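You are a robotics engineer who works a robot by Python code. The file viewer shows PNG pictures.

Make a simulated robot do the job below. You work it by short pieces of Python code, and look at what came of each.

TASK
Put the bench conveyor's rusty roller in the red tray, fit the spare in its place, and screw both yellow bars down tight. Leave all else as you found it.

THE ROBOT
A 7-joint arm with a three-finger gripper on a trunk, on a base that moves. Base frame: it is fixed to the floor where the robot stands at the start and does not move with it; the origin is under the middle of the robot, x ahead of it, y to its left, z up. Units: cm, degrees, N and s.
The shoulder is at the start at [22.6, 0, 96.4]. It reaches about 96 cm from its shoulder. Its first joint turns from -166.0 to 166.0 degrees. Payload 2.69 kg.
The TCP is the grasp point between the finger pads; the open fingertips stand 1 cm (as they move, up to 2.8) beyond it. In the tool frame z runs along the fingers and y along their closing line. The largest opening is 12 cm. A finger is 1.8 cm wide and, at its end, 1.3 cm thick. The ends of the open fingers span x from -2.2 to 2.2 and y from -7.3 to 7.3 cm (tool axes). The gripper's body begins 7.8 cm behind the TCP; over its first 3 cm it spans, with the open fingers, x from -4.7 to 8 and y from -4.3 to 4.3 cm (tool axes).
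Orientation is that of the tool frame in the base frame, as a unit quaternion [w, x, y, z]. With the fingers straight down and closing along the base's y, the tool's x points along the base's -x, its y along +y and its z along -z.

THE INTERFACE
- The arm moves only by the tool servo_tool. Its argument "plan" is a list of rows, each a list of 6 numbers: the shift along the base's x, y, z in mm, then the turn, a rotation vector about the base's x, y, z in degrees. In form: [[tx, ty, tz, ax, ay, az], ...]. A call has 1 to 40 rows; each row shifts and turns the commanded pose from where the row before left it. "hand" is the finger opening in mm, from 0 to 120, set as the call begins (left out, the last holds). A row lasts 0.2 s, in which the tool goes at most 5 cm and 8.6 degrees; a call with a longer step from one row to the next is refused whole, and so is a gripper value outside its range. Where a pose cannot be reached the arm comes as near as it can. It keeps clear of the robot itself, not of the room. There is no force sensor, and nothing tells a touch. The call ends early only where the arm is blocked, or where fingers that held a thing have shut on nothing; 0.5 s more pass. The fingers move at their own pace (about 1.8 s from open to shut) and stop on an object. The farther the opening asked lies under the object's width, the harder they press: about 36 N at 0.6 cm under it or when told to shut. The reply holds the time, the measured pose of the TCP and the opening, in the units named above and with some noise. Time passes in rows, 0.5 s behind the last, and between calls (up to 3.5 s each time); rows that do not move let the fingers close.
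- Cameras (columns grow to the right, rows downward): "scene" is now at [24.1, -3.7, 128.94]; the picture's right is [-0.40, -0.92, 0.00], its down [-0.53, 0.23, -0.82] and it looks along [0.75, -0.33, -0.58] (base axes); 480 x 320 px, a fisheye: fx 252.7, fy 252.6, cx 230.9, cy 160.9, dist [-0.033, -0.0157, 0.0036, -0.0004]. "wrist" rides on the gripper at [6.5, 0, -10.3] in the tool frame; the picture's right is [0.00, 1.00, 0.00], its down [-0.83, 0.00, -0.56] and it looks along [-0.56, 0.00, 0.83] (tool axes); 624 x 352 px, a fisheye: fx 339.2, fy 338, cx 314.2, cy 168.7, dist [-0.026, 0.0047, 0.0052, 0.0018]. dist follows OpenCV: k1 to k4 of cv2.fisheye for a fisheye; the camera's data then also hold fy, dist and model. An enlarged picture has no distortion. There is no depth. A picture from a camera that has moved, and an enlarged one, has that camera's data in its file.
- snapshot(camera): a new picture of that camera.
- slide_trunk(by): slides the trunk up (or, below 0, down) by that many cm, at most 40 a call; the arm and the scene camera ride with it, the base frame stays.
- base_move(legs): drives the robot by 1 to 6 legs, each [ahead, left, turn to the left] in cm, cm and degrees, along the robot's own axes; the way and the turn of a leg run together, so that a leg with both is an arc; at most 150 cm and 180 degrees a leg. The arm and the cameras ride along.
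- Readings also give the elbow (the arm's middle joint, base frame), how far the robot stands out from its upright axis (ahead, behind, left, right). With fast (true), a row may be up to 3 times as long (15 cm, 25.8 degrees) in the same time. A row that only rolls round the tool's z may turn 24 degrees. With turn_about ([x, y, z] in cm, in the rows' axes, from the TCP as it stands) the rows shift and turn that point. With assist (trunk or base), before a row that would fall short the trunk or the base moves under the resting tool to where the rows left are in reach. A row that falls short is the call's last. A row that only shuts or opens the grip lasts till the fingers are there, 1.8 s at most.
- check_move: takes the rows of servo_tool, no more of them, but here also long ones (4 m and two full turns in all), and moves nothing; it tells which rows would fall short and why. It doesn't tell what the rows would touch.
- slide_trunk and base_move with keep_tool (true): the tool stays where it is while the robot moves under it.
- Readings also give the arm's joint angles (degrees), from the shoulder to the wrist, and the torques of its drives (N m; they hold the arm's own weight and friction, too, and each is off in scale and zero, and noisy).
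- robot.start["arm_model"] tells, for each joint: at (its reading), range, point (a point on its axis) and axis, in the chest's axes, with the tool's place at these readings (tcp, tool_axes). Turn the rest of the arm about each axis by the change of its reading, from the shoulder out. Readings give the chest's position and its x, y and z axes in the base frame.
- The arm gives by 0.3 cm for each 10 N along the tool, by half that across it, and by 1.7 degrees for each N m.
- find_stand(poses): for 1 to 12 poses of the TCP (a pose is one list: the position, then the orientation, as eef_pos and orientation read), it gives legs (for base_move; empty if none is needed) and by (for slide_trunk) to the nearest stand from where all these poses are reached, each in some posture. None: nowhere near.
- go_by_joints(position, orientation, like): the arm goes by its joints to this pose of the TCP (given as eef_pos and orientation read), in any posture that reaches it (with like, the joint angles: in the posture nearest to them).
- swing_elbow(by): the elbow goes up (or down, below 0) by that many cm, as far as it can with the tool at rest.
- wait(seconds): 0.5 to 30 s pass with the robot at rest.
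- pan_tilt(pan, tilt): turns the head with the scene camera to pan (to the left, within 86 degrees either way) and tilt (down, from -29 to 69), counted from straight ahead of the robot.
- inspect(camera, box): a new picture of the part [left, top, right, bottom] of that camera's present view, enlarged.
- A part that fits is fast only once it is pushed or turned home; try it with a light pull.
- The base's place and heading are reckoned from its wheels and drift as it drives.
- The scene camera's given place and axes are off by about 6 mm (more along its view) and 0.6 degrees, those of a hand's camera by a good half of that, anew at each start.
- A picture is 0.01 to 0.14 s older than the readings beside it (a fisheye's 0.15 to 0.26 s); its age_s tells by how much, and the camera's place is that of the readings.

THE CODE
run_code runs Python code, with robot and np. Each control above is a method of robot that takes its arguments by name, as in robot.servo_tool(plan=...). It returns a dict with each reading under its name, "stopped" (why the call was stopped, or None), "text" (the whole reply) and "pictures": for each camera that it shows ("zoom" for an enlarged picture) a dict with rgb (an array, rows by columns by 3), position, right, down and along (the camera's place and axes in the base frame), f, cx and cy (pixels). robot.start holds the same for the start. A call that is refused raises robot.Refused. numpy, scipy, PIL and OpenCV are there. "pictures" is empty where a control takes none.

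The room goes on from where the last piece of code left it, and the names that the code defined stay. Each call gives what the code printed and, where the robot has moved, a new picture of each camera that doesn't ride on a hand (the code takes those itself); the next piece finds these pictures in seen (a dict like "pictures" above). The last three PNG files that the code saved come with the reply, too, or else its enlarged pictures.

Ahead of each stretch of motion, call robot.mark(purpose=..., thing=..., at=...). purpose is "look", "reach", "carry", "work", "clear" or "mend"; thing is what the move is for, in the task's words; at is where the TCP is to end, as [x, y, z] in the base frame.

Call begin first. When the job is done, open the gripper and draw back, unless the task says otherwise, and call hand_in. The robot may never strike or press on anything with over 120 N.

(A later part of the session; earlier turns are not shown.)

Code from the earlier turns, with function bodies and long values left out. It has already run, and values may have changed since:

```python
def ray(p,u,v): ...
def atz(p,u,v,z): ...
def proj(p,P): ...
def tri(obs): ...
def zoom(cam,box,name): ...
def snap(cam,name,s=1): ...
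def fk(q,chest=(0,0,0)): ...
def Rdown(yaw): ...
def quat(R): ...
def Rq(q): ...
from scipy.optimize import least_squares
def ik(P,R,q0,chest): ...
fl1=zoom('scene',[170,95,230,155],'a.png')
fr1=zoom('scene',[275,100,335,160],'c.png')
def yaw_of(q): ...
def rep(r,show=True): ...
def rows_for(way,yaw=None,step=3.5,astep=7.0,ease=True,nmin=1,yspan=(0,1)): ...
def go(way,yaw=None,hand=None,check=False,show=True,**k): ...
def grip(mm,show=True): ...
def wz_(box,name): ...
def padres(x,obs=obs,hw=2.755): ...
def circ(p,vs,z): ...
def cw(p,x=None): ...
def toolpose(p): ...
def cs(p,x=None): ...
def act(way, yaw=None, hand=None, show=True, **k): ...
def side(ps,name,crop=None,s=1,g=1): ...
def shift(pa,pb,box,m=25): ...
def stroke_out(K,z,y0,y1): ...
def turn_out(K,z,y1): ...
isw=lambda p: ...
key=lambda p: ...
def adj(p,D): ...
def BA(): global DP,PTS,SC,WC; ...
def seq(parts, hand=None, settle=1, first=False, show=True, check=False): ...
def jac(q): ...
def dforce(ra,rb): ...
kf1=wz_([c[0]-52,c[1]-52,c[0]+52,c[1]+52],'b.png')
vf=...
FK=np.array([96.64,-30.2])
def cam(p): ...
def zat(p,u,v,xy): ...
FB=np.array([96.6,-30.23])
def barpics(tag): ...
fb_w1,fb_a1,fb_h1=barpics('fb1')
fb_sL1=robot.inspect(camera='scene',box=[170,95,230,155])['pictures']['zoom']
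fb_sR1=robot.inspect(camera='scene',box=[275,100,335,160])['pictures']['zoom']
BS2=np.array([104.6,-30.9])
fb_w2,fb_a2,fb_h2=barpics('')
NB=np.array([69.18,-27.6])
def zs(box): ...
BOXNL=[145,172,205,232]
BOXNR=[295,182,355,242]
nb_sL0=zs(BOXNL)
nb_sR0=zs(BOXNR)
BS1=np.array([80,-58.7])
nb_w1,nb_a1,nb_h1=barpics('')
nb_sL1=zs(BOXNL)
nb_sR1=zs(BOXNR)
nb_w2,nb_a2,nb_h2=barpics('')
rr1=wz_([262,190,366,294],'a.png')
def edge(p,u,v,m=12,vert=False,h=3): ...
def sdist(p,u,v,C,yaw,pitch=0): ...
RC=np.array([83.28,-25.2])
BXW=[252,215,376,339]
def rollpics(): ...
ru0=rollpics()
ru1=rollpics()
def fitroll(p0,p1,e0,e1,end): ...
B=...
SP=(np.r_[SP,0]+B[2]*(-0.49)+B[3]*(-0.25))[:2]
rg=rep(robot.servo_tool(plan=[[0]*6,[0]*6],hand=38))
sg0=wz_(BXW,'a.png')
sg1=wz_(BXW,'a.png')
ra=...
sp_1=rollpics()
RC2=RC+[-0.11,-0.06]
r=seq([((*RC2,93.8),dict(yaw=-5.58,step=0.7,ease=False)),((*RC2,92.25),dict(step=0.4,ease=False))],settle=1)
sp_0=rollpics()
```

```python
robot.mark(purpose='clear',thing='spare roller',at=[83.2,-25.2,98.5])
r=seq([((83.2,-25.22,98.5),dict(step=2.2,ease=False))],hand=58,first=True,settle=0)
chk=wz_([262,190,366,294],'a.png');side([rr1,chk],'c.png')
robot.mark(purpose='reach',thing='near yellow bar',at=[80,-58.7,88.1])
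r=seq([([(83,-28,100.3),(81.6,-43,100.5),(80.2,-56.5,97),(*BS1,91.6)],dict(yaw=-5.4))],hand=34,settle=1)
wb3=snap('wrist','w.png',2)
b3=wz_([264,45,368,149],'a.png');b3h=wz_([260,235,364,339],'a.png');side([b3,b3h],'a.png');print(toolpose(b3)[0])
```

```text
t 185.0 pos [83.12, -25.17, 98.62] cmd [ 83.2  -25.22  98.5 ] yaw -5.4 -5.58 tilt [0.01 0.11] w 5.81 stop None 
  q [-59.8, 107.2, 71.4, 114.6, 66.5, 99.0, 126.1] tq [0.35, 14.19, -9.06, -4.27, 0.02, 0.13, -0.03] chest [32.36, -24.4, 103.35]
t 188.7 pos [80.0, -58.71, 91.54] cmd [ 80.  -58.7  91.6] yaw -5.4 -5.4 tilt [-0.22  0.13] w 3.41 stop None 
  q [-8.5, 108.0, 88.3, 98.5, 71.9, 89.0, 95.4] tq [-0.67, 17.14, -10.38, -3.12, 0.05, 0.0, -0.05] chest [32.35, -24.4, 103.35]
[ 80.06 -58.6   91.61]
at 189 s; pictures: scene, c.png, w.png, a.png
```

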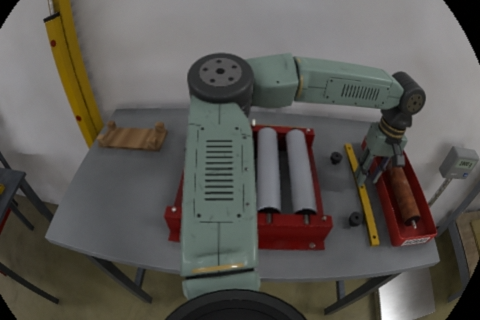

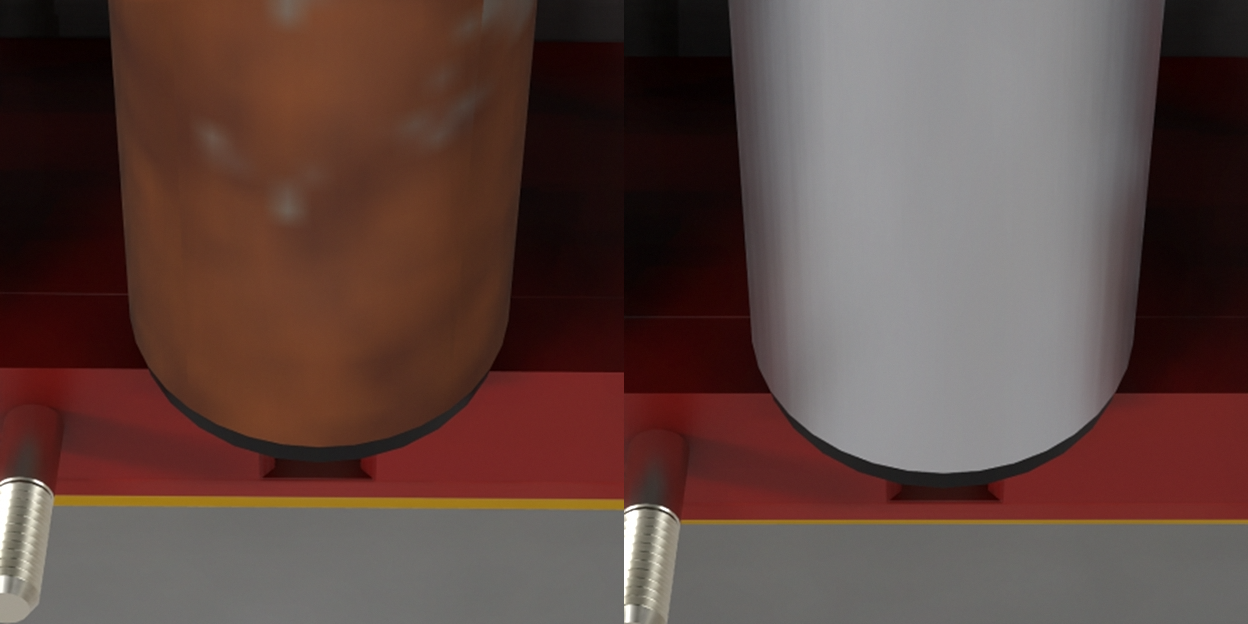

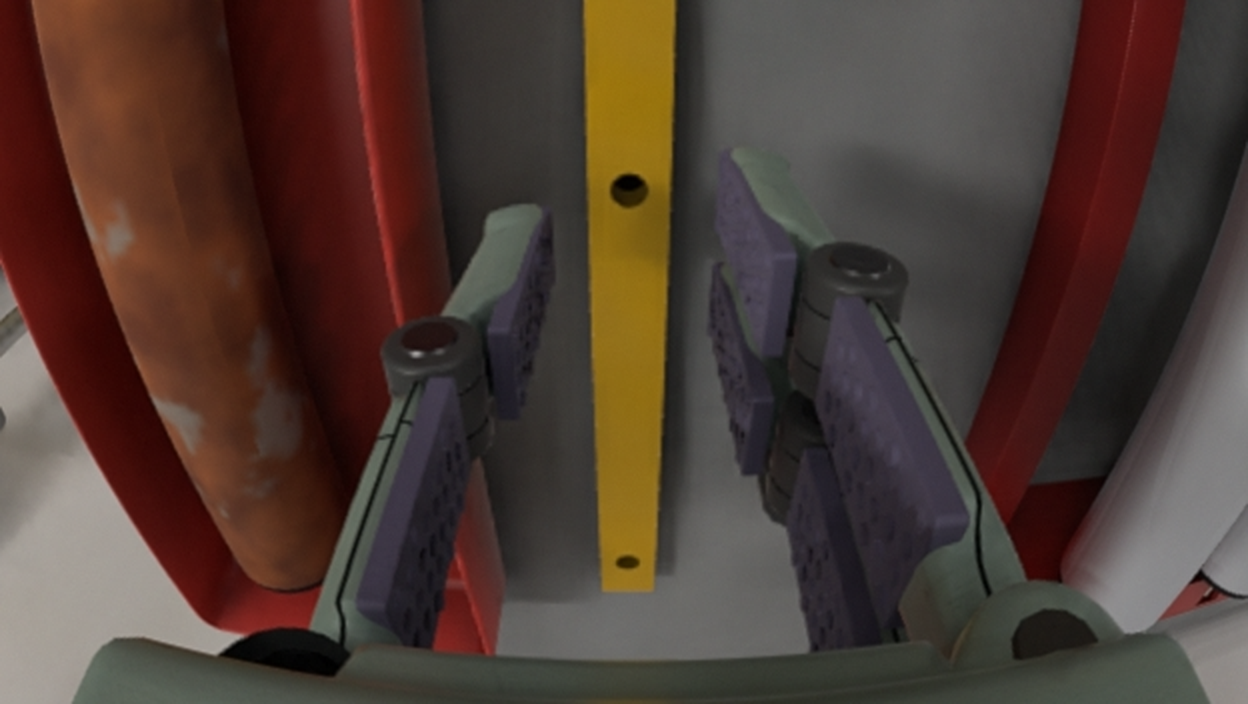

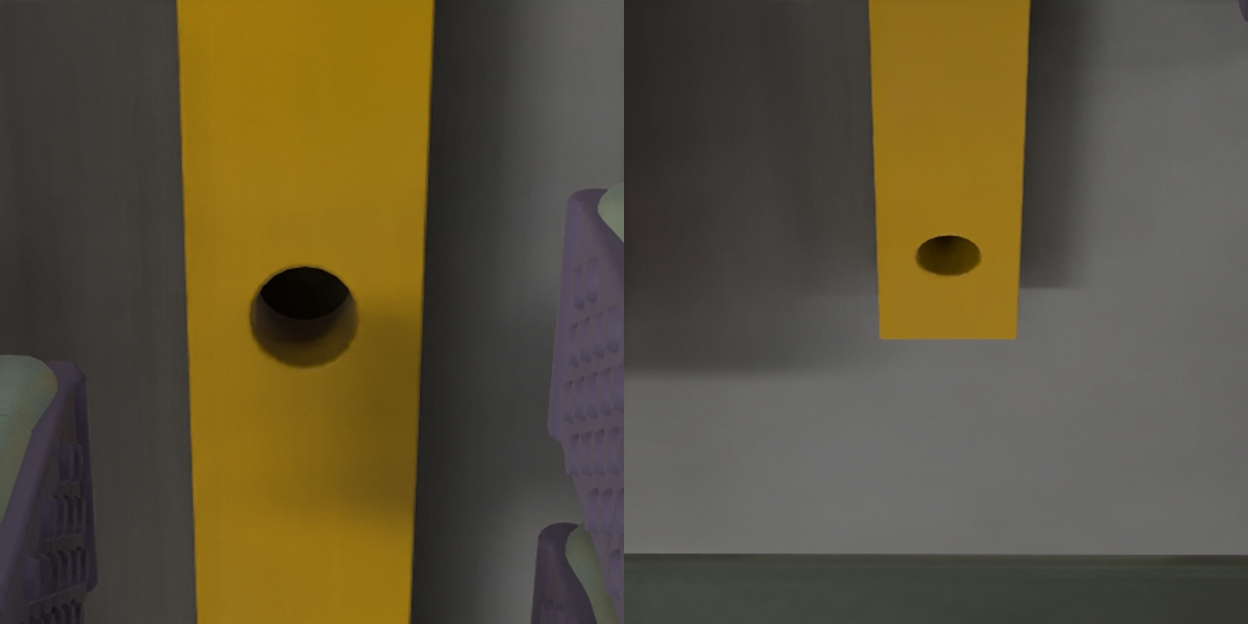

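```python
def intool(p,u,v,d):
    t,Rt=toolpose(p);o,r_=ray(cw(p),u,v);o=Rt.T@(o-t);r_=Rt.T@r_;return o+r_*(d-o[2])/r_[2]
def barpose(pa,ua,ph,uh,d):
    S=intool(pa,*ua,d);H=intool(ph,*uh,d);return S,round(np.linalg.norm(S-H),2),round(np.degrees(np.arctan2((H-S)[1],-(H-S)[0])),2)
print('ref near',barpose(nb_a2,(319.5,357.5),nb_h2,(316,435),1.92),'ref far',barpose(fb_a2,(319.5,370),fb_h2,(312,442),1.87))
for d in (5.2,5.35,5.5): print(barpose(b3,(304,316),b3h,(324,255),d))
```

```text
ref near (array([ 0.1 , -0.01,  1.92]), np.float64(15.14), np.float64(0.03)) ref far (array([ 0.03, -0.01,  1.87]), np.float64(15.15), np.float64(-0.17))
(array([ 0.22, -0.12,  5.2 ]), np.float64(14.69), np.float64(0.24))
(array([ 0.16, -0.12,  5.35]), np.float64(14.83), np.float64(0.24))
(array([ 0.1 , -0.12,  5.5 ]), np.float64(14.97), np.float64(0.24))
at 189 s; pictures: none, as the robot has not moved
```

```python
BS1b=BS1+[-0.05,-0.1]
r=seq([((*BS1b,88.15),dict(yaw=-5.2,step=1.5))],settle=0)
rg=rep(robot.servo_tool(plan=[[0]*6,[0]*6],hand=10));print(dforce(r,rg))
nb_w3,nb_a3,nb_h3=barpics('')
print(shift(nb_a2,nb_a3,(240,290,400,435)),shift(nb_h2,nb_h3,(265,405,365,475)))
robot.mark(purpose='carry',thing='near yellow bar',at=[69.18,-27.6,95.0])
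if 1.9<rg['grip_width']<2.3:
    ra=seq([((*BS1b,94),dict(step=2.2,ease=False)),([(79.8,-58,99),(76,-46,101.3),(70,-30,100.8),(*NB,98.3)],dict(yaw=84.6,yspan=(0.2,0.92),astep=7,step=3))],settle=2)
    nb_w4,nb_a4,nb_h4=barpics('');nb_sL4=zs(BOXNL);nb_sR4=zs(BOXNR)
    side([nb_a1,nb_a4],'a.png');side([nb_sL1,nb_sL4],'b.png');side([nb_sR1,nb_sR4],'c.png')
    print('L hole',shift(nb_sL1,nb_sL4,(130,160,260,240)),'pin',shift(nb_sL1,nb_sL4,(222,268,268,315)))
    print('R hole',shift(nb_sR1,nb_sR4,(225,165,340,240)),'pin',shift(nb_sR1,nb_sR4,(195,254,240,295)))
    print('in hand',shift(nb_a1,nb_a4,(240,350,400,435)),shift(nb_h1,nb_h4,(265,405,365,475)))
```

```text
t 189.8 pos [79.99, -58.64, 88.11] cmd [ 79.95 -58.8   88.15] yaw -5.4 -5.2 tilt [-0.11  0.12] w 3.41 stop None 
  q [-8.3, 105.6, 91.0, 100.0, 74.8, 86.3, 94.4] tq [-0.42, 17.81, -10.79, -3.19, -0.1, 0.15, 0.02] chest [32.35, -24.4, 103.35]
t 191.0 pos [80.01, -58.63, 88.13] cmd [ 79.95 -58.8   88.15] yaw -5.2 -5.2 tilt [0. 0.] w 2.12 stop None 
  q [-8.3, 105.7, 91.0, 100.0, 74.7, 86.4, 94.2] tq [0.1, 17.43, -10.76, -3.05, -0.02, -0.12, 0.02] chest [32.35, -24.4, 103.35]
[ 0.13 -1.25 -1.04]
[ 80.09 -58.68  88.26]
[-0.15 10.68  1.  ] [-1.1  10.13  1.  ]
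t 196.7 pos [69.3, -27.65, 98.31] cmd [ 69.18 -27.6   98.3 ] yaw 84.5 84.6 tilt [-0.16  0.01] w 2.12 stop None 
  q [-68.2, 106.9, 59.3, 137.2, 55.7, 96.8, 19.8] tq [0.24, 11.38, -7.52, -6.2, -0.03, 0.13, -0.02] chest [32.36, -24.41, 103.34]
[ 69.29 -27.55  98.35]
L hole [ 0.08 -5.57  0.99] pin [0.66 0.41 0.99]
R hole [ 2.84 -3.72  1.  ] pin [0.1  0.4  0.99]
in hand [-0.02 10.26  0.99] [-1.51 10.07  1.  ]
at 197 s; pictures: scene, a.png, b.png, c.png
```

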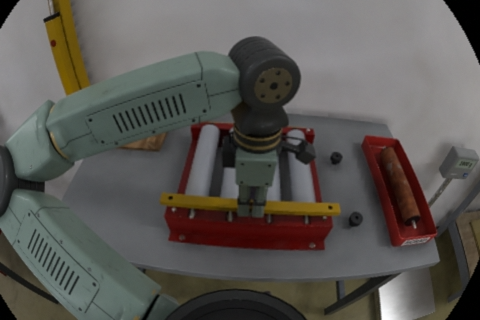

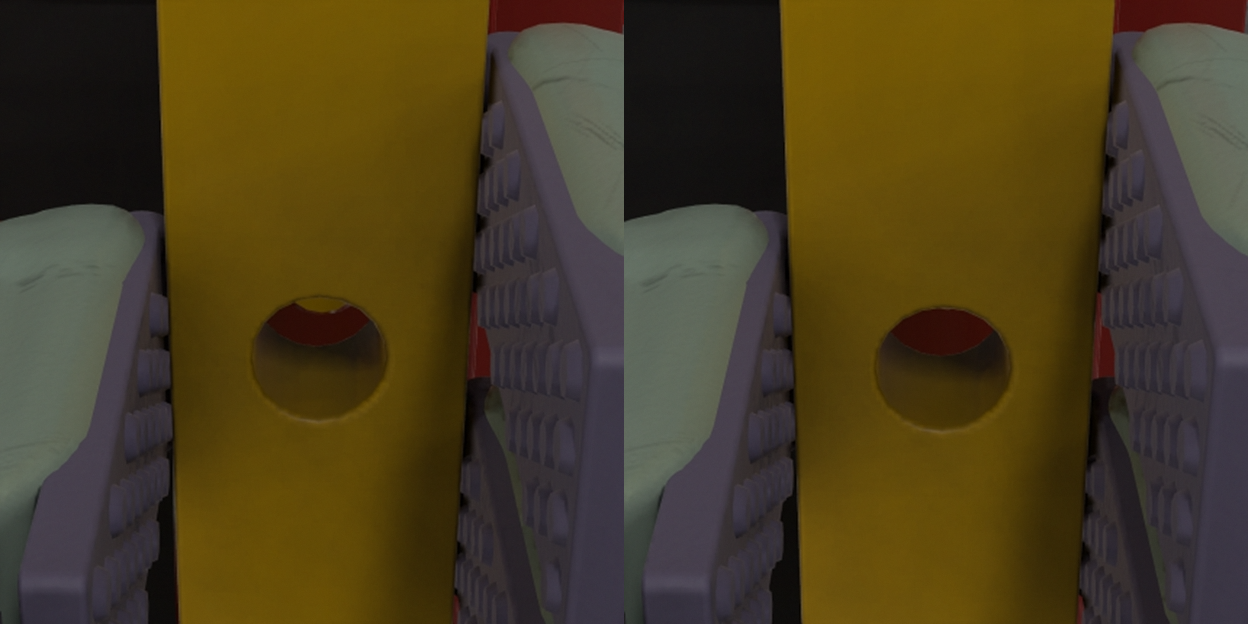

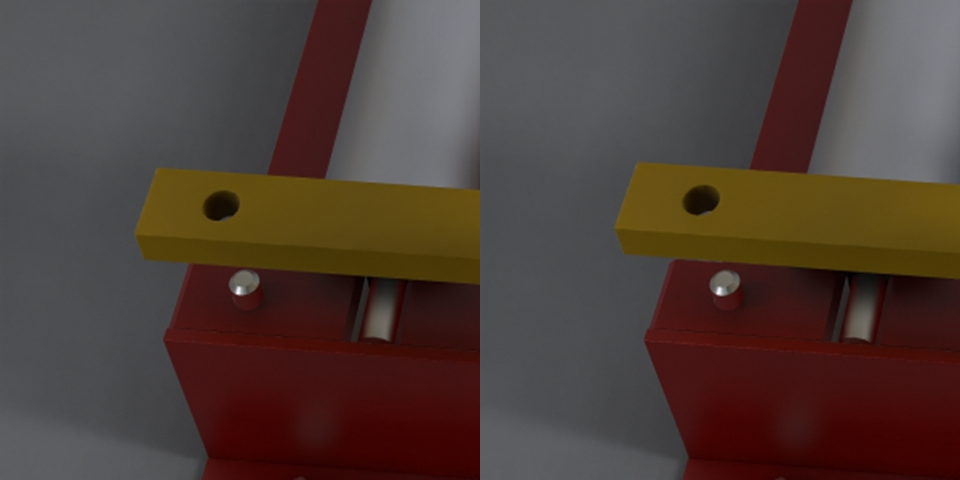

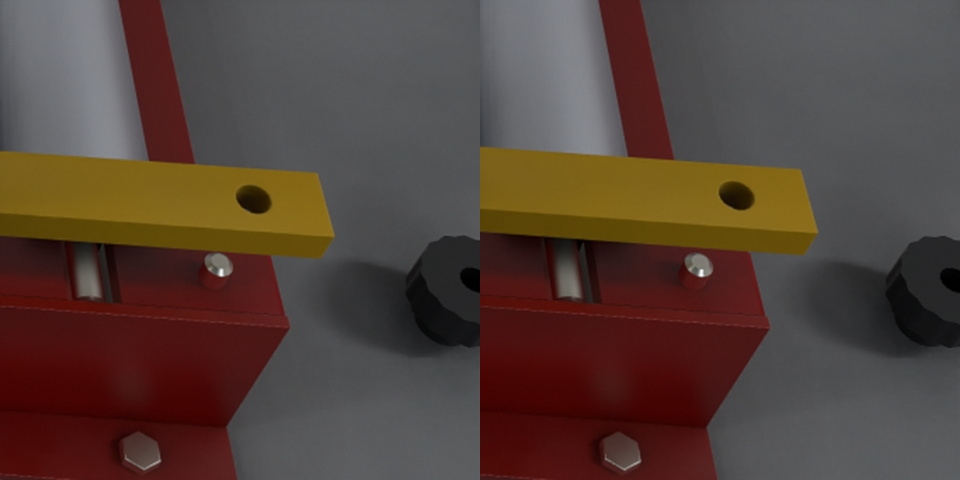

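```python
NB2=NB+[-0.09,0.0]
r1=seq([((*NB2,97.95),dict(step=0.5,ease=False)),((*NB2,96.9),dict(step=0.4,ease=False))],settle=0);print(dforce(ra,r1))
if r1['eef_pos'][2]<97.15:
    r=seq([((*NB2,94.85),dict(step=0.42,ease=False))],settle=1);print(dforce(ra,r))
nb_w5,nb_a5,nb_h5=barpics('');nb_sL5=zs(BOXNL);nb_sR5=zs(BOXNR)
side([nb_sL0,nb_sL5],'b.png');side([nb_sR0,nb_sR5],'c.png')
```

```text
t 197.8 pos [69.22, -27.58, 96.88] cmd [ 69.09 -27.6   96.9 ] yaw 84.6 84.6 tilt [-0.16  0.01] w 2.12 stop None 
  q [-68.3, 106.1, 61.1, 138.7, 57.5, 95.6, 19.4] tq [-0.36, 10.75, -8.04, -5.54, -0.04, 0.0, -0.02] chest [32.36, -24.4, 103.34]
[-0.16 -0.35 -0.32]
t 199.1 pos [69.08, -27.6, 94.95] cmd [ 69.09 -27.6   94.85] yaw 84.6 84.6 tilt [-0.08  0.08] w 2.12 stop None 
  q [-68.4, 105.0, 63.8, 140.5, 60.2, 94.1, 18.9] tq [0.29, 10.62, -6.06, -4.46, 0.03, 0.12, 0.04] chest [32.33, -24.4, 103.36]
[-0.   -0.11 -7.35]
[ 69.21 -27.48  95.15]
at 199 s; pictures: scene, a.png, b.png, c.png
```

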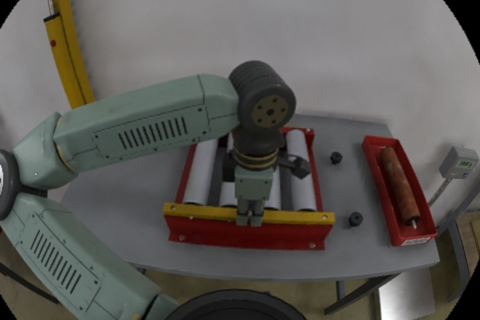

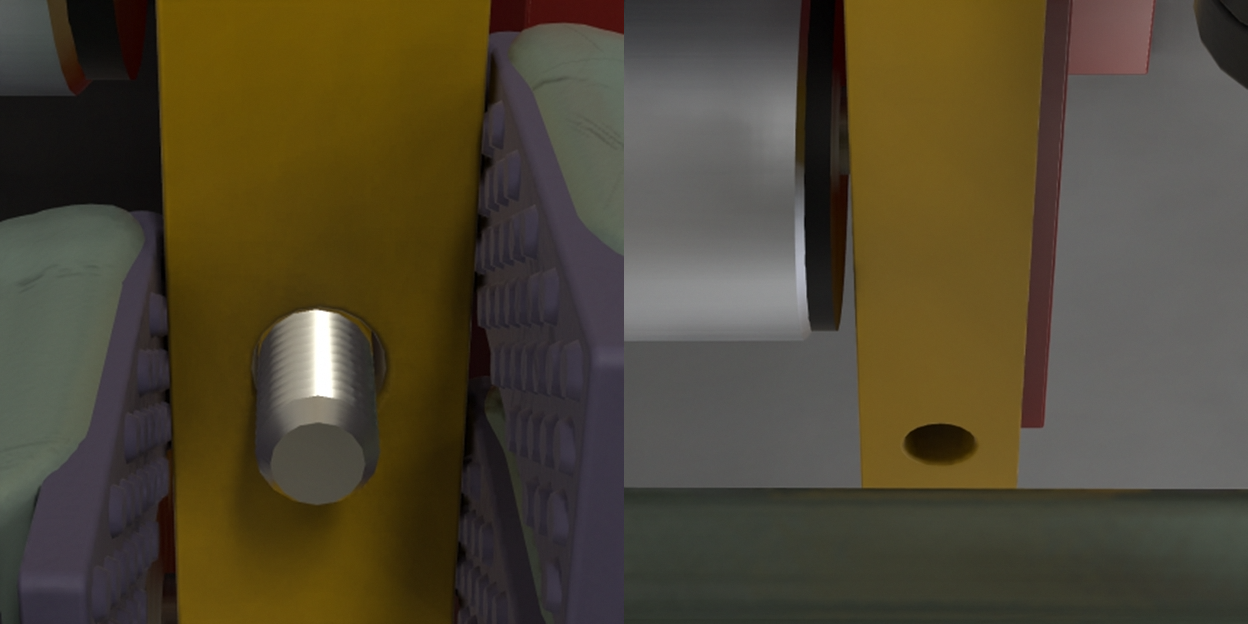

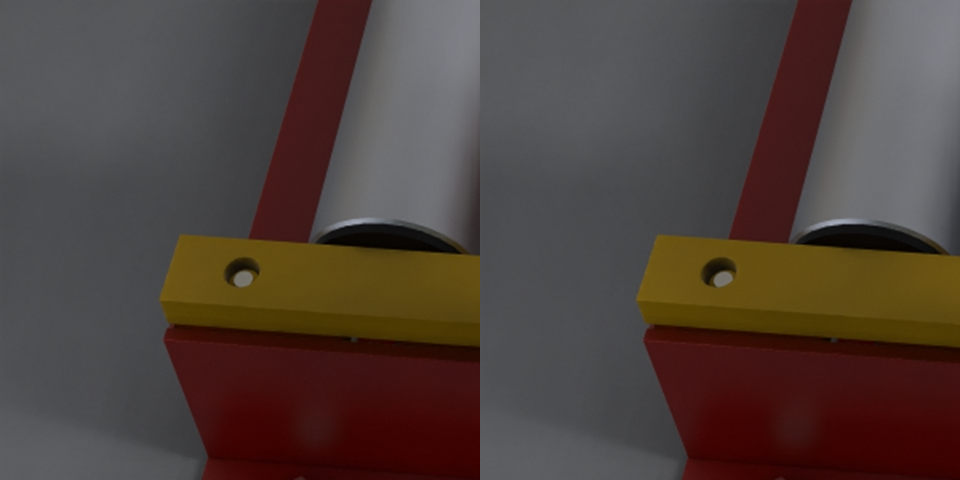

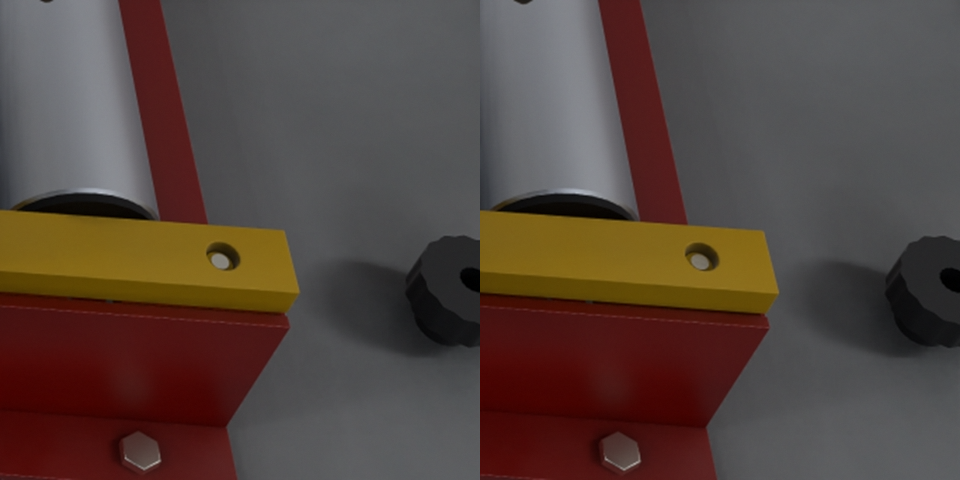

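```python
robot.mark(purpose='clear',thing='near yellow bar',at=[69.1,-27.6,99])
r=seq([((*NB2,98.8),dict(step=2,ease=False))],hand=34,first=True,settle=0)
robot.mark(purpose='reach',thing='far yellow bar',at=[104.6,-30.9,88.1])
r=seq([([(72,-27.8,101.5),(86,-29,103),(101.5,-30.6,100.5),(104.5,-30.9,96),(*BS2,91.6)],dict(yaw=264.5,astep=8.5,ease=False,yspan=(0,0.88)))],settle=1)
wb4=snap('wrist','w.png',2)
b4=wz_([264,45,368,149],'a.png');b4h=wz_([260,235,364,339],'a.png');side([b4,b4h],'a.png');print(toolpose(b4)[0])
s1_=shift(b3,b4,(240,255,370,378),m=50);s2_=shift(b3h,b4h,(280,225,370,285),m=50);print(s1_,s2_)
for d in (5.3,5.45): print(barpose(b4,np.array((304,316))+s1_[:2],b4h,np.array((324,255))+s2_[:2],d))
```

```text
t 200.5 pos [69.05, -27.57, 98.73] cmd [ 69.09 -27.6   98.8 ] yaw 84.5 84.6 tilt [0. 0.] w 3.39 stop None 
  q [-68.4, 107.1, 58.3, 137.0, 55.1, 97.3, 19.7] tq [0.44, 11.31, -7.2, -5.65, -0.13, 0.15, -0.04] chest [32.34, -24.4, 103.34]
t 206.0 pos [104.66, -30.84, 91.7] cmd [104.6 -30.9  91.6] yaw -95.2 264.5 tilt [ 0.08 -0.08] w 3.39 stop None 
  q [-27.9, 109.7, 100.3, 67.9, 68.0, 88.3, -122.5] tq [-0.34, 22.74, -9.14, -3.58, 0.01, 0.02, 0.0] chest [32.33, -24.4, 103.3]
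[104.72 -30.79  91.7 ]
[13.15 32.42  0.98] [ 4.02 26.38  0.98]
(array([-0.11, -0.  ,  5.3 ]), np.float64(15.1), np.float64(0.02))
(array([-0.18, -0.  ,  5.45]), np.float64(15.24), np.float64(0.02))
at 206 s; pictures: scene, w.png, a.png
```

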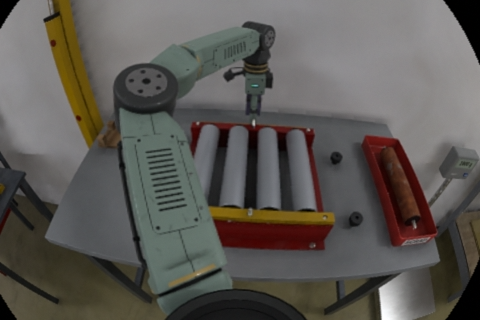

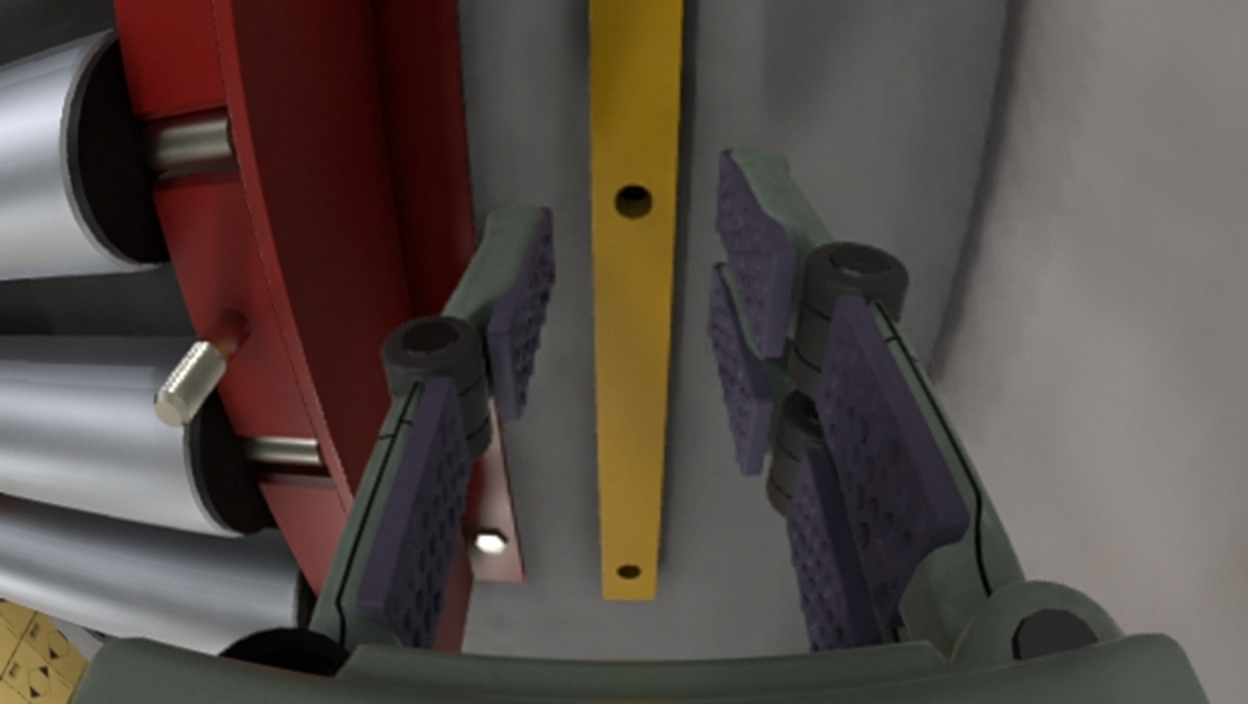

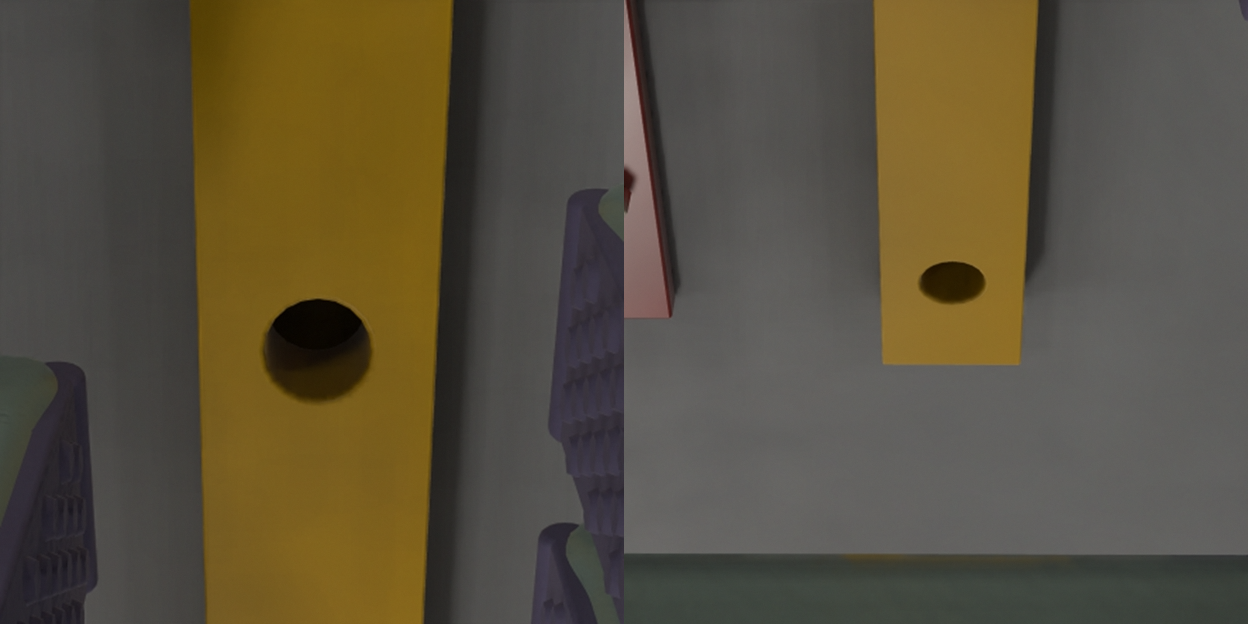

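```python
BS2b=BS2+[-0.01,-0.13]
r=seq([((*BS2b,88.08),dict(yaw=264.5,step=1.5))],settle=0)
rg=rep(robot.servo_tool(plan=[[0]*6,[0]*6],hand=10));print(dforce(r,rg))
fb_w3,fb_a3,fb_h3=barpics('')
print(shift(fb_a2,fb_a3,(240,300,400,445)),shift(fb_h2,fb_h3,(265,410,360,475)))
robot.mark(purpose='carry',thing='far yellow bar',at=[96.6,-30.23,95.0])
if 1.9<rg['grip_width']<2.3:
    ra=seq([([(104.55,-31,92),(104.0,-30.9,96.5),(100.5,-30.55,99.2),(*FB,98.35)],dict(step=2.6))],settle=2)
    fb_w4,fb_a4,fb_h4=barpics('');fb_sL4=zs([170,95,230,155]);fb_sR4=zs([275,100,335,160])
    side([fb_a1,fb_a4,fb_h1,fb_h4],'a.png',s=0.6);side([fb_sL1,fb_sL4],'b.png');side([fb_sR1,fb_sR4],'c.png')
    print('in hand',shift(fb_a1,fb_a4,(240,360,400,445)),shift(fb_h1,fb_h4,(265,410,360,475)))
```

```text
t 207.7 pos [104.66, -31.0, 88.14] cmd [104.59 -31.03  88.08] yaw -95.3 264.5 tilt [ 0.15 -0.17] w 3.39 stop None 
  q [-28.1, 107.4, 101.8, 69.7, 69.7, 85.3, -123.6] tq [0.04, 22.64, -9.52, -4.03, -0.06, 0.14, 0.04] chest [32.35, -24.4, 103.3]
t 209.4 pos [104.65, -31.0, 88.15] cmd [104.59 -31.03  88.08] yaw -95.3 264.5 tilt [ 0.15 -0.17] w 2.11 stop None 
  q [-28.1, 107.4, 101.8, 69.7, 69.7, 85.3, -123.6] tq [0.23, 20.67, -8.24, -3.64, 0.02, 0.02, 0.01] chest [32.34, -24.4, 103.3]
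[ 0.61 -0.18 -3.97]
[104.56 -30.93  88.23]
[ 0.56 -8.18  1.  ] [ 4.1 -3.7  1. ]
t 211.7 pos [96.63, -30.25, 98.31] cmd [ 96.6  -30.23  98.35] yaw -95.4 264.5 tilt [0. 0.] w 2.11 stop None 
  q [-39.1, 111.9, 85.8, 85.4, 68.4, 95.7, -132.8] tq [-0.31, 20.17, -10.93, -4.18, -0.11, 0.16, -0.01] chest [32.37, -24.41, 103.37]
[ 96.62 -30.26  98.42]
in hand [ 0.55 -8.34  1.  ] [ 4.15 -3.7   1.  ]
at 212 s; pictures: scene, a.png, b.png, c.png
```

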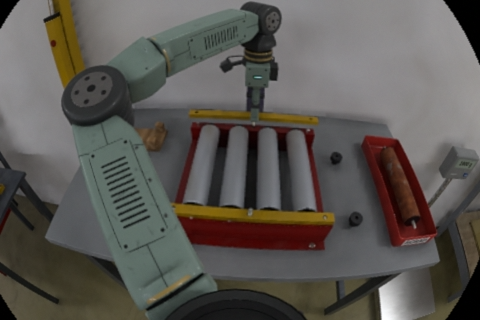

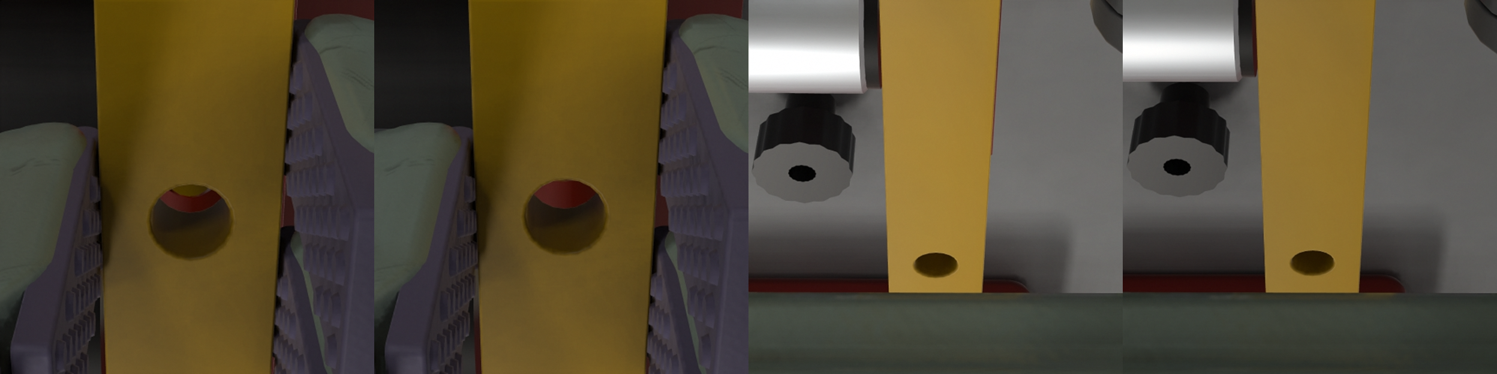

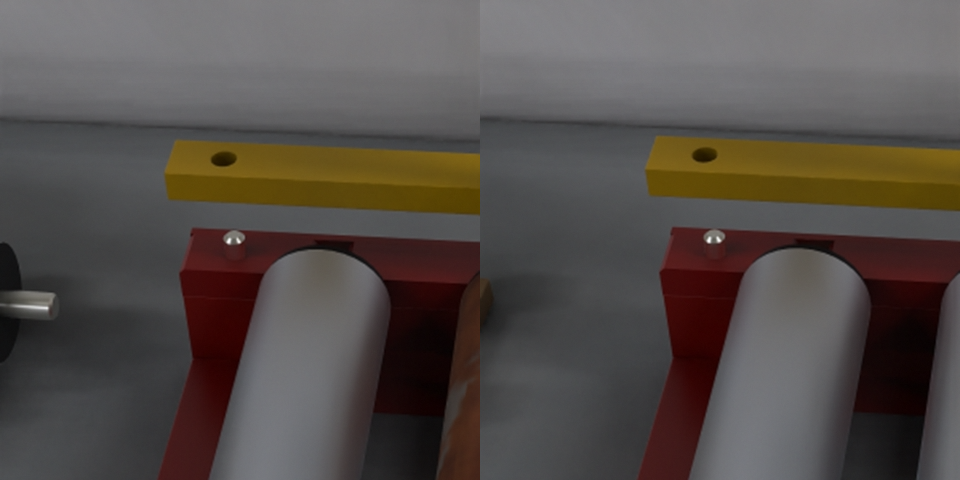

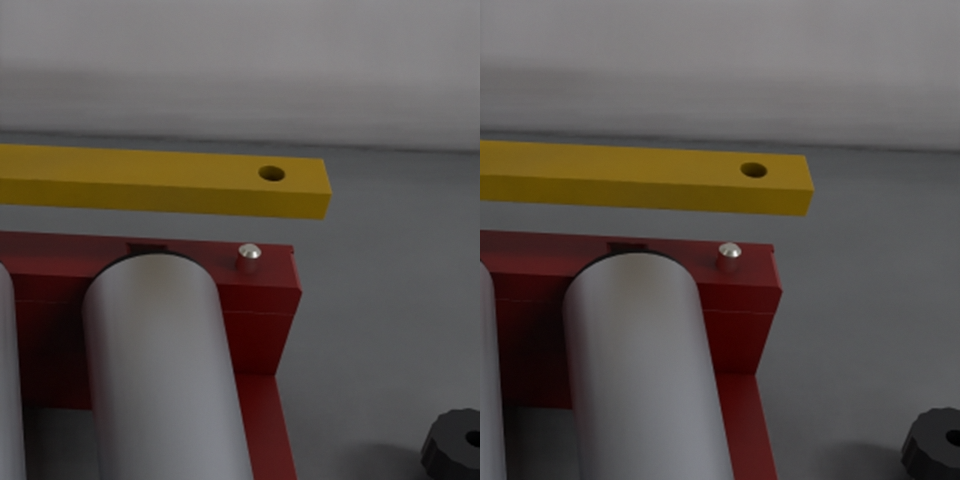

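```python
print('L hole',shift(fb_sL1,fb_sL4,(160,135,250,180)),'pin',shift(fb_sL1,fb_sL4,(215,225,255,265)))
print('R hole',shift(fb_sR1,fb_sR4,(245,150,340,200)),'pin',shift(fb_sR1,fb_sR4,(230,238,270,278)))
F=[]
for pa,pb,u,v,z,h in [(fb_w1,fb_w4,116,284,87.95,11),(fb_w1,fb_w4,272,294,87.95,13),(fb_w1,fb_w4,42,262,93.0,10),(fb_w1,fb_w4,32,228,92.6,9),(fb_h1,fb_h4,90,288,87.95,45),(fb_h1,fb_h4,192,148,93.0,20)]:
    sh=shift(pa,pb,(u-h,v-h,u+h,v+h),m=6 if pa is fb_w1 else 30);X=atz(cw(pa),u,v,z);print(X,sh);F.append((pa,X,np.array([u,v])+sh[:2],0.2 if pa is fb_w1 else 0.7))
EE=[]
for u,v,z,vert in [(372,30,85.6,0),(371,60,85.6,0),(541,60,85.2,0),(520,150,85.2,0),(150,186,92.6,1),(100,184,92.6,1),(150,259,93.1,1),(120,200,90,1)]:
    ea=edge(fb_w1,u,v,m=6,vert=vert);eb=edge(fb_w4,u,v,m=6,vert=vert);X=atz(cw(fb_w1),*ea,z);print(X,np.array(eb)-ea);EE.append((X,eb,vert))
def f(D):
    o=[]
    for pa,X,uv,sg in F: o+=list((proj(cw(adj(pa,D)),X)-uv)/sg)
    for X,eb,vert in EE: o.append((proj(cw(adj(fb_w1,D)),X)-eb)[vert]/0.3)
    return np.r_[o,D/np.array([.3]*3+[.4]*3)]
so=least_squares(f,np.zeros(6),loss='soft_l1');print(so.x,so.fun)
```

```text
L hole [ 0.91 -4.1   0.99] pin [ 0.17 -1.04  0.99]
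R hole [ 2.19 -3.46  0.98] pin [ 0.25 -0.99  1.  ]
[ 69.81 -53.52  87.95] [ 0.32 -0.74  0.98]
[ 90.08 -53.87  87.95] [ 0.09 -1.9   1.  ]
[ 66.79 -44.2   93.  ] [-0.14 -1.68  0.98]
[ 68.73 -39.6   92.6 ] [ 1.03 -1.58  0.99]
[ 89.97 -54.38  87.95] [  1.18 -10.5    0.99]
[ 93.68 -43.69  93.  ] [  1.09 -19.49   0.99]
[100.43 -28.29  85.6 ] [-1.64  0.  ]
[100.26 -30.5   85.6 ] [-1.68  0.  ]
[115.53 -30.25  85.2 ] [-4.34  0.  ]
[114.44 -39.04  85.2 ] [0.12 0.  ]
[ 85.16 -35.51  92.6 ] [ 0.   -3.32]
[ 80.85 -35.12  92.6 ] [ 0.   -2.51]
[ 82.22 -42.66  93.1 ] [ 0.   -2.43]
[ 79.99 -37.92  90.  ] [ 0 10]
[-0.01 -0.1   0.37  0.29 -0.27 -0.09] [  0.23  -0.26   0.07   0.35   3.94   2.21  -0.72   0.26  -0.41  -0.04
  -0.07   0.1   -0.22   0.46   3.2   -7.82   0.32  -0.82  -0.5  -40.6
  -0.03  -0.33   1.25   0.72  -0.69  -0.23]
at 212 s; pictures: none, as the robot has not moved
```

```python
FB2=FB+[-0.02,0.05]
r1=seq([((*FB2,97.95),dict(step=0.5,ease=False)),((*FB2,96.9),dict(step=0.4,ease=False))],settle=0);print(dforce(ra,r1))
if r1['eef_pos'][2]<97.15:
    r=seq([((*FB2,94.8),dict(step=0.42,ease=False))],settle=1);print(dforce(ra,r))
fb_w5,fb_a5,fb_h5=barpics('');fb_sL5=zs([170,95,230,155]);fb_sR5=zs([275,100,335,160])
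side([fl1,fb_sL5],'b.png');side([fr1,fb_sR5],'c.png')
```

```text
t 213.0 pos [96.66, -30.2, 96.83] cmd [ 96.58 -30.18  96.9 ] yaw -95.3 264.5 tilt [0. 0.] w 2.11 stop None 
  q [-39.5, 111.0, 86.7, 86.6, 69.2, 94.4, -133.2] tq [0.32, 19.71, -10.73, -3.84, -0.13, 0.16, 0.01] chest [32.36, -24.4, 103.37]
[-0.15 -0.5  -1.04]
t 214.4 pos [96.51, -30.28, 95.18] cmd [ 96.58 -30.18  94.8 ] yaw -95.3 264.5 tilt [ 0.16 -0.01] w 2.11 stop None 
  q [-39.9, 109.8, 87.8, 88.2, 70.4, 92.6, -133.8] tq [-0.67, 17.42, -8.87, -3.11, 0.08, 0.14, -0.02] chest [32.3, -24.33, 103.54]
[ 0.45  0.26 -6.61]
[ 96.61 -30.27  95.07]
at 214 s; pictures: scene, a.png, b.png, c.png
```

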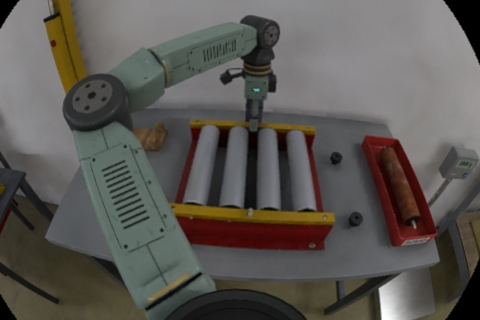

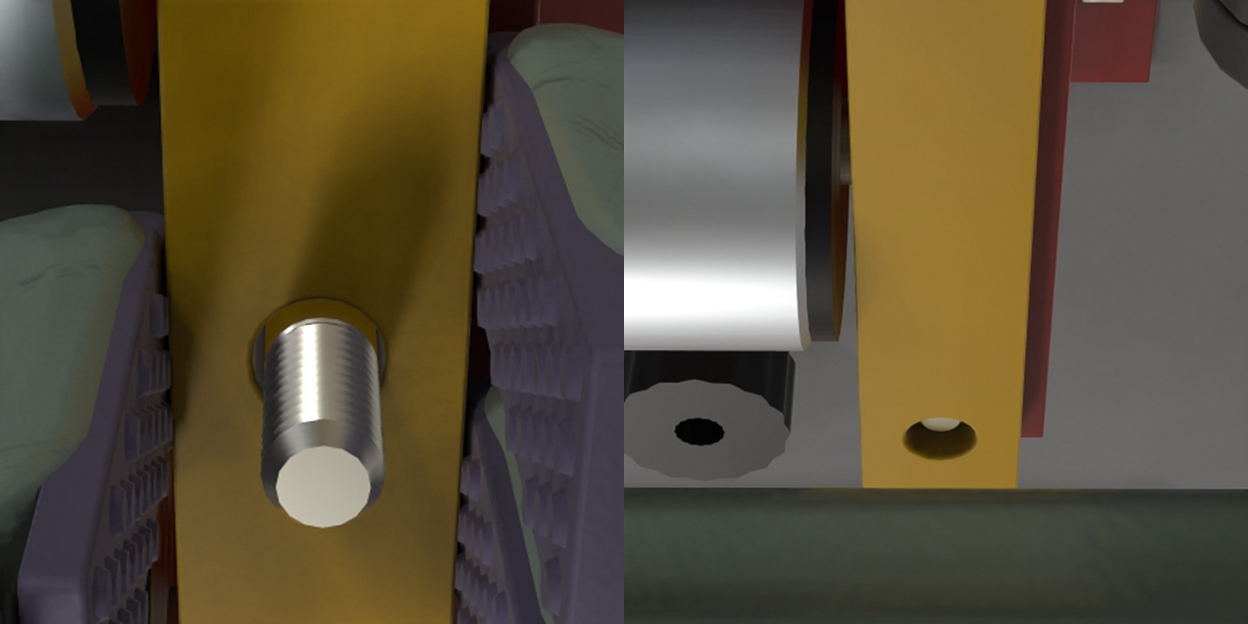

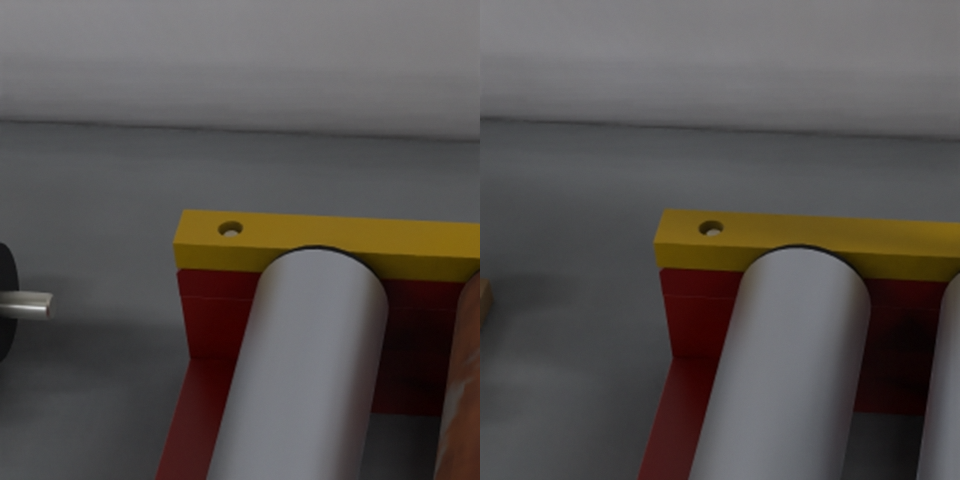

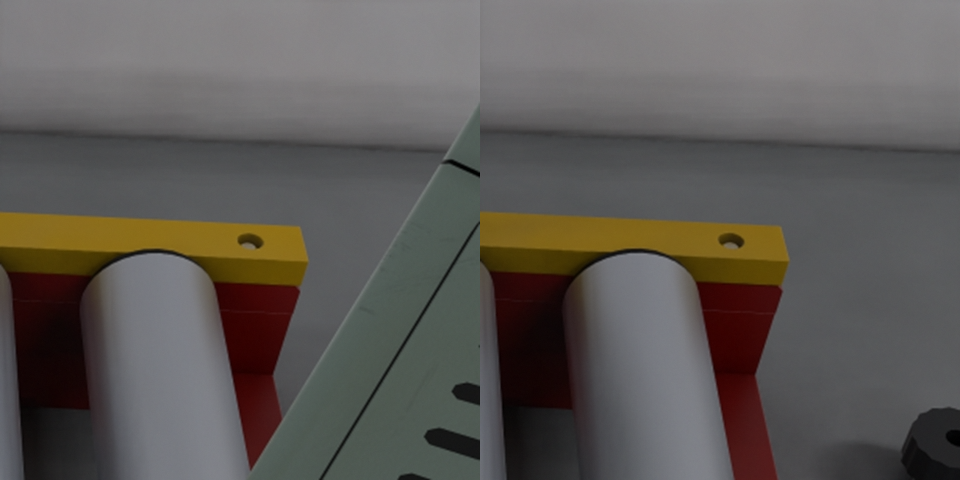

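```python
robot.mark(purpose='clear',thing='far yellow bar',at=[96.6,-30.2,99])
r=seq([((*FB2,98.8),dict(step=2,ease=False))],hand=34,first=True,settle=0)
robot.mark(purpose='reach',thing='knob of the far yellow bar',at=[90.1,-53.6,89.0])
KS2=np.array([90.08,-53.6])
r=seq([([(96,-33,100.3),(93.5,-42,100.5),(90.6,-51.8,97.5),(*KS2,92.2)],dict(yaw=262))],hand=48,settle=1)
kg2=wz_([264,56,368,160],'a.png');print(toolpose(kg2)[0])
```

```text
t 215.9 pos [96.56, -30.12, 99.01] cmd [ 96.58 -30.18  98.8 ] yaw -95.3 264.5 tilt [ 0.16 -0.01] w 3.4 stop None 
  q [-39.5, 112.5, 85.6, 85.4, 67.9, 95.7, -132.5] tq [-0.3, 18.57, -9.8, -4.0, -0.06, 0.06, 0.01] chest [32.34, -24.33, 103.52]
t 218.8 pos [90.06, -53.67, 92.3] cmd [ 90.08 -53.6   92.2 ] yaw -98.0 262.0 tilt [0. 0.] w 4.77 stop None 
  q [-12.7, 110.2, 93.2, 86.2, 69.5, 88.2, -154.5] tq [-0.55, 19.66, -10.23, -3.38, -0.03, 0.01, -0.03] chest [32.33, -24.33, 103.49]
[ 90.1  -53.61  92.29]
at 219 s; pictures: scene, a.png
```

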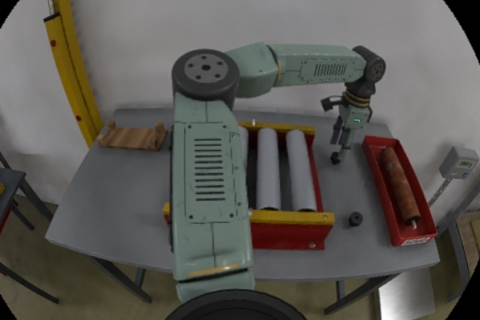

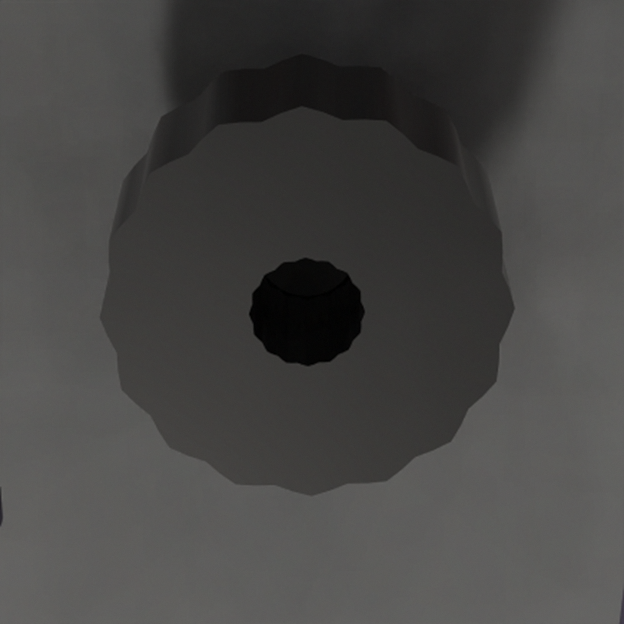

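```python
def knobtool(p,vs,D=3.4):
    def c(d):
        X=np.array([intool(p,u,v,d)[:2] for u,v in vs]);A=np.c_[2*X,np.ones(len(X))];s_=np.linalg.lstsq(A,(X**2).sum(1),rcond=None)[0]
        return s_[:2],2*np.sqrt(s_[2]+s_[:2]@s_[:2])
    (_,d0),(_,d1)=c(0),c(5);d=5*(D-d0)/(d1-d0);return np.r_[c(d)[0],d]
kt=knobtool(kg2,[(302,106),(386,121),(459,164),(502,232),(515,306),(497,380),(451,441),(386,481),(311,495),(235,484),(169,447),(121,388),(100,315),(110,240),(151,171),(220,124)]);print(kt)
print('ref',knobtool(kf1,vf))
KS2=KS2+(Rdown(262)@np.r_[kt[:2],0])[:2];zz=92.2-(kt[2]-1.2);print(KS2,zz)
r=seq([((*KS2,zz),dict(step=1.6))],settle=0)
rg=rep(robot.servo_tool(plan=[[0]*6,[0]*6],hand=24));print(dforce(r,rg))
kg2b=wz_([254,85,378,209],'a.png')
```

```text
[ 0.02 -0.1   4.35]
ref [-0.1  -0.09  4.32]
[ 89.99 -53.57] 89.0503824317006
t 219.6 pos [90.12, -53.67, 89.05] cmd [ 89.99 -53.57  89.05] yaw -97.9 262.0 tilt [0. 0.] w 4.77 stop None 
  q [-12.8, 108.2, 95.4, 87.9, 71.5, 85.5, -155.5] tq [-0.6, 19.39, -10.38, -3.23, 0.01, -0.03, -0.03] chest [32.51, -24.29, 103.53]
t 220.8 pos [90.12, -53.66, 89.06] cmd [ 89.99 -53.57  89.05] yaw -97.9 262.0 tilt [0. 0.] w 3.28 stop None 
  q [-12.8, 108.2, 95.4, 88.0, 71.5, 85.5, -155.5] tq [0.0, 19.11, -10.21, -3.57, 0.02, 0.08, -0.03] chest [32.51, -24.29, 103.53]
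[-0.13 -0.01 -0.41]
at 221 s; pictures: scene, a.png
```

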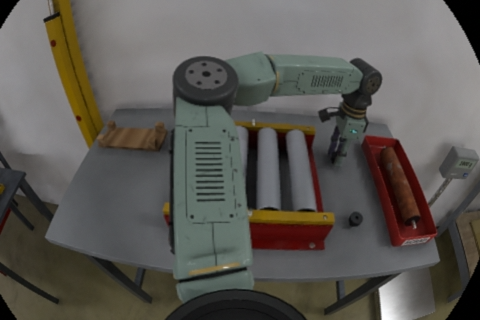

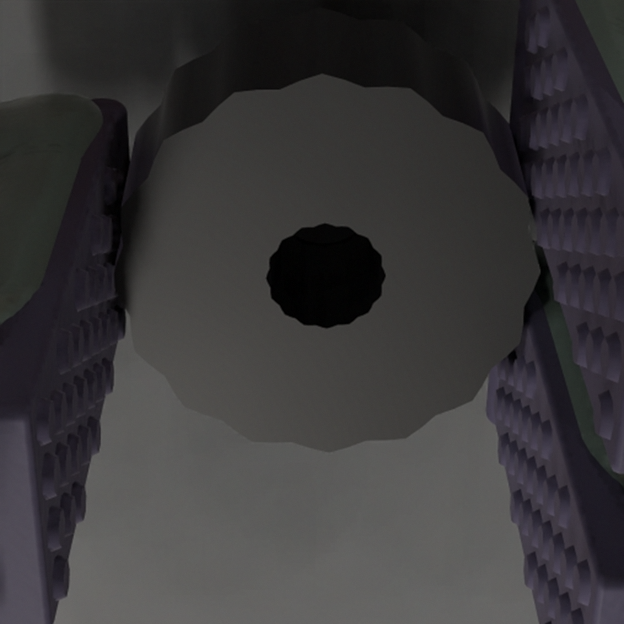

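```python
kh=knobtool(kg2b,[(321,73),(409,89),(484,133),(528,197),(520,340),(473,401),(407,437),(329,452),(250,441),(183,406),(134,349),(113,279),(121,205),(163,139),(234,91)]);print(kh)
robot.mark(purpose='carry',thing='knob of the far yellow bar',at=[96.64,-30.2,97.5])
ra=seq([((*KS2,92),dict(step=1.6,ease=False)),([(90.6,-52,98),(93.5,-42,102.5),(*FK,102.9)],dict(yaw=293))],settle=1)
kp=wz_([254,40,378,164],'a.png');print(toolpose(kp)[0])
fz=zoom('scene',[213,70,293,150],'b.png')
```

```text
[0.03 0.04 1.16]
t 224.4 pos [96.69, -30.19, 102.9] cmd [ 96.64 -30.2  102.9 ] yaw -66.6 293.0 tilt [-0.13  0.22] w 3.28 stop None 
  q [-38.2, 117.8, 86.6, 80.8, 63.0, 97.5, -158.3] tq [0.2, 18.77, -9.36, -4.55, 0.08, 0.09, -0.07] chest [32.43, -24.22, 103.36]
[ 96.79 -30.05 102.87]
at 224 s; pictures: scene, a.png, b.png
```

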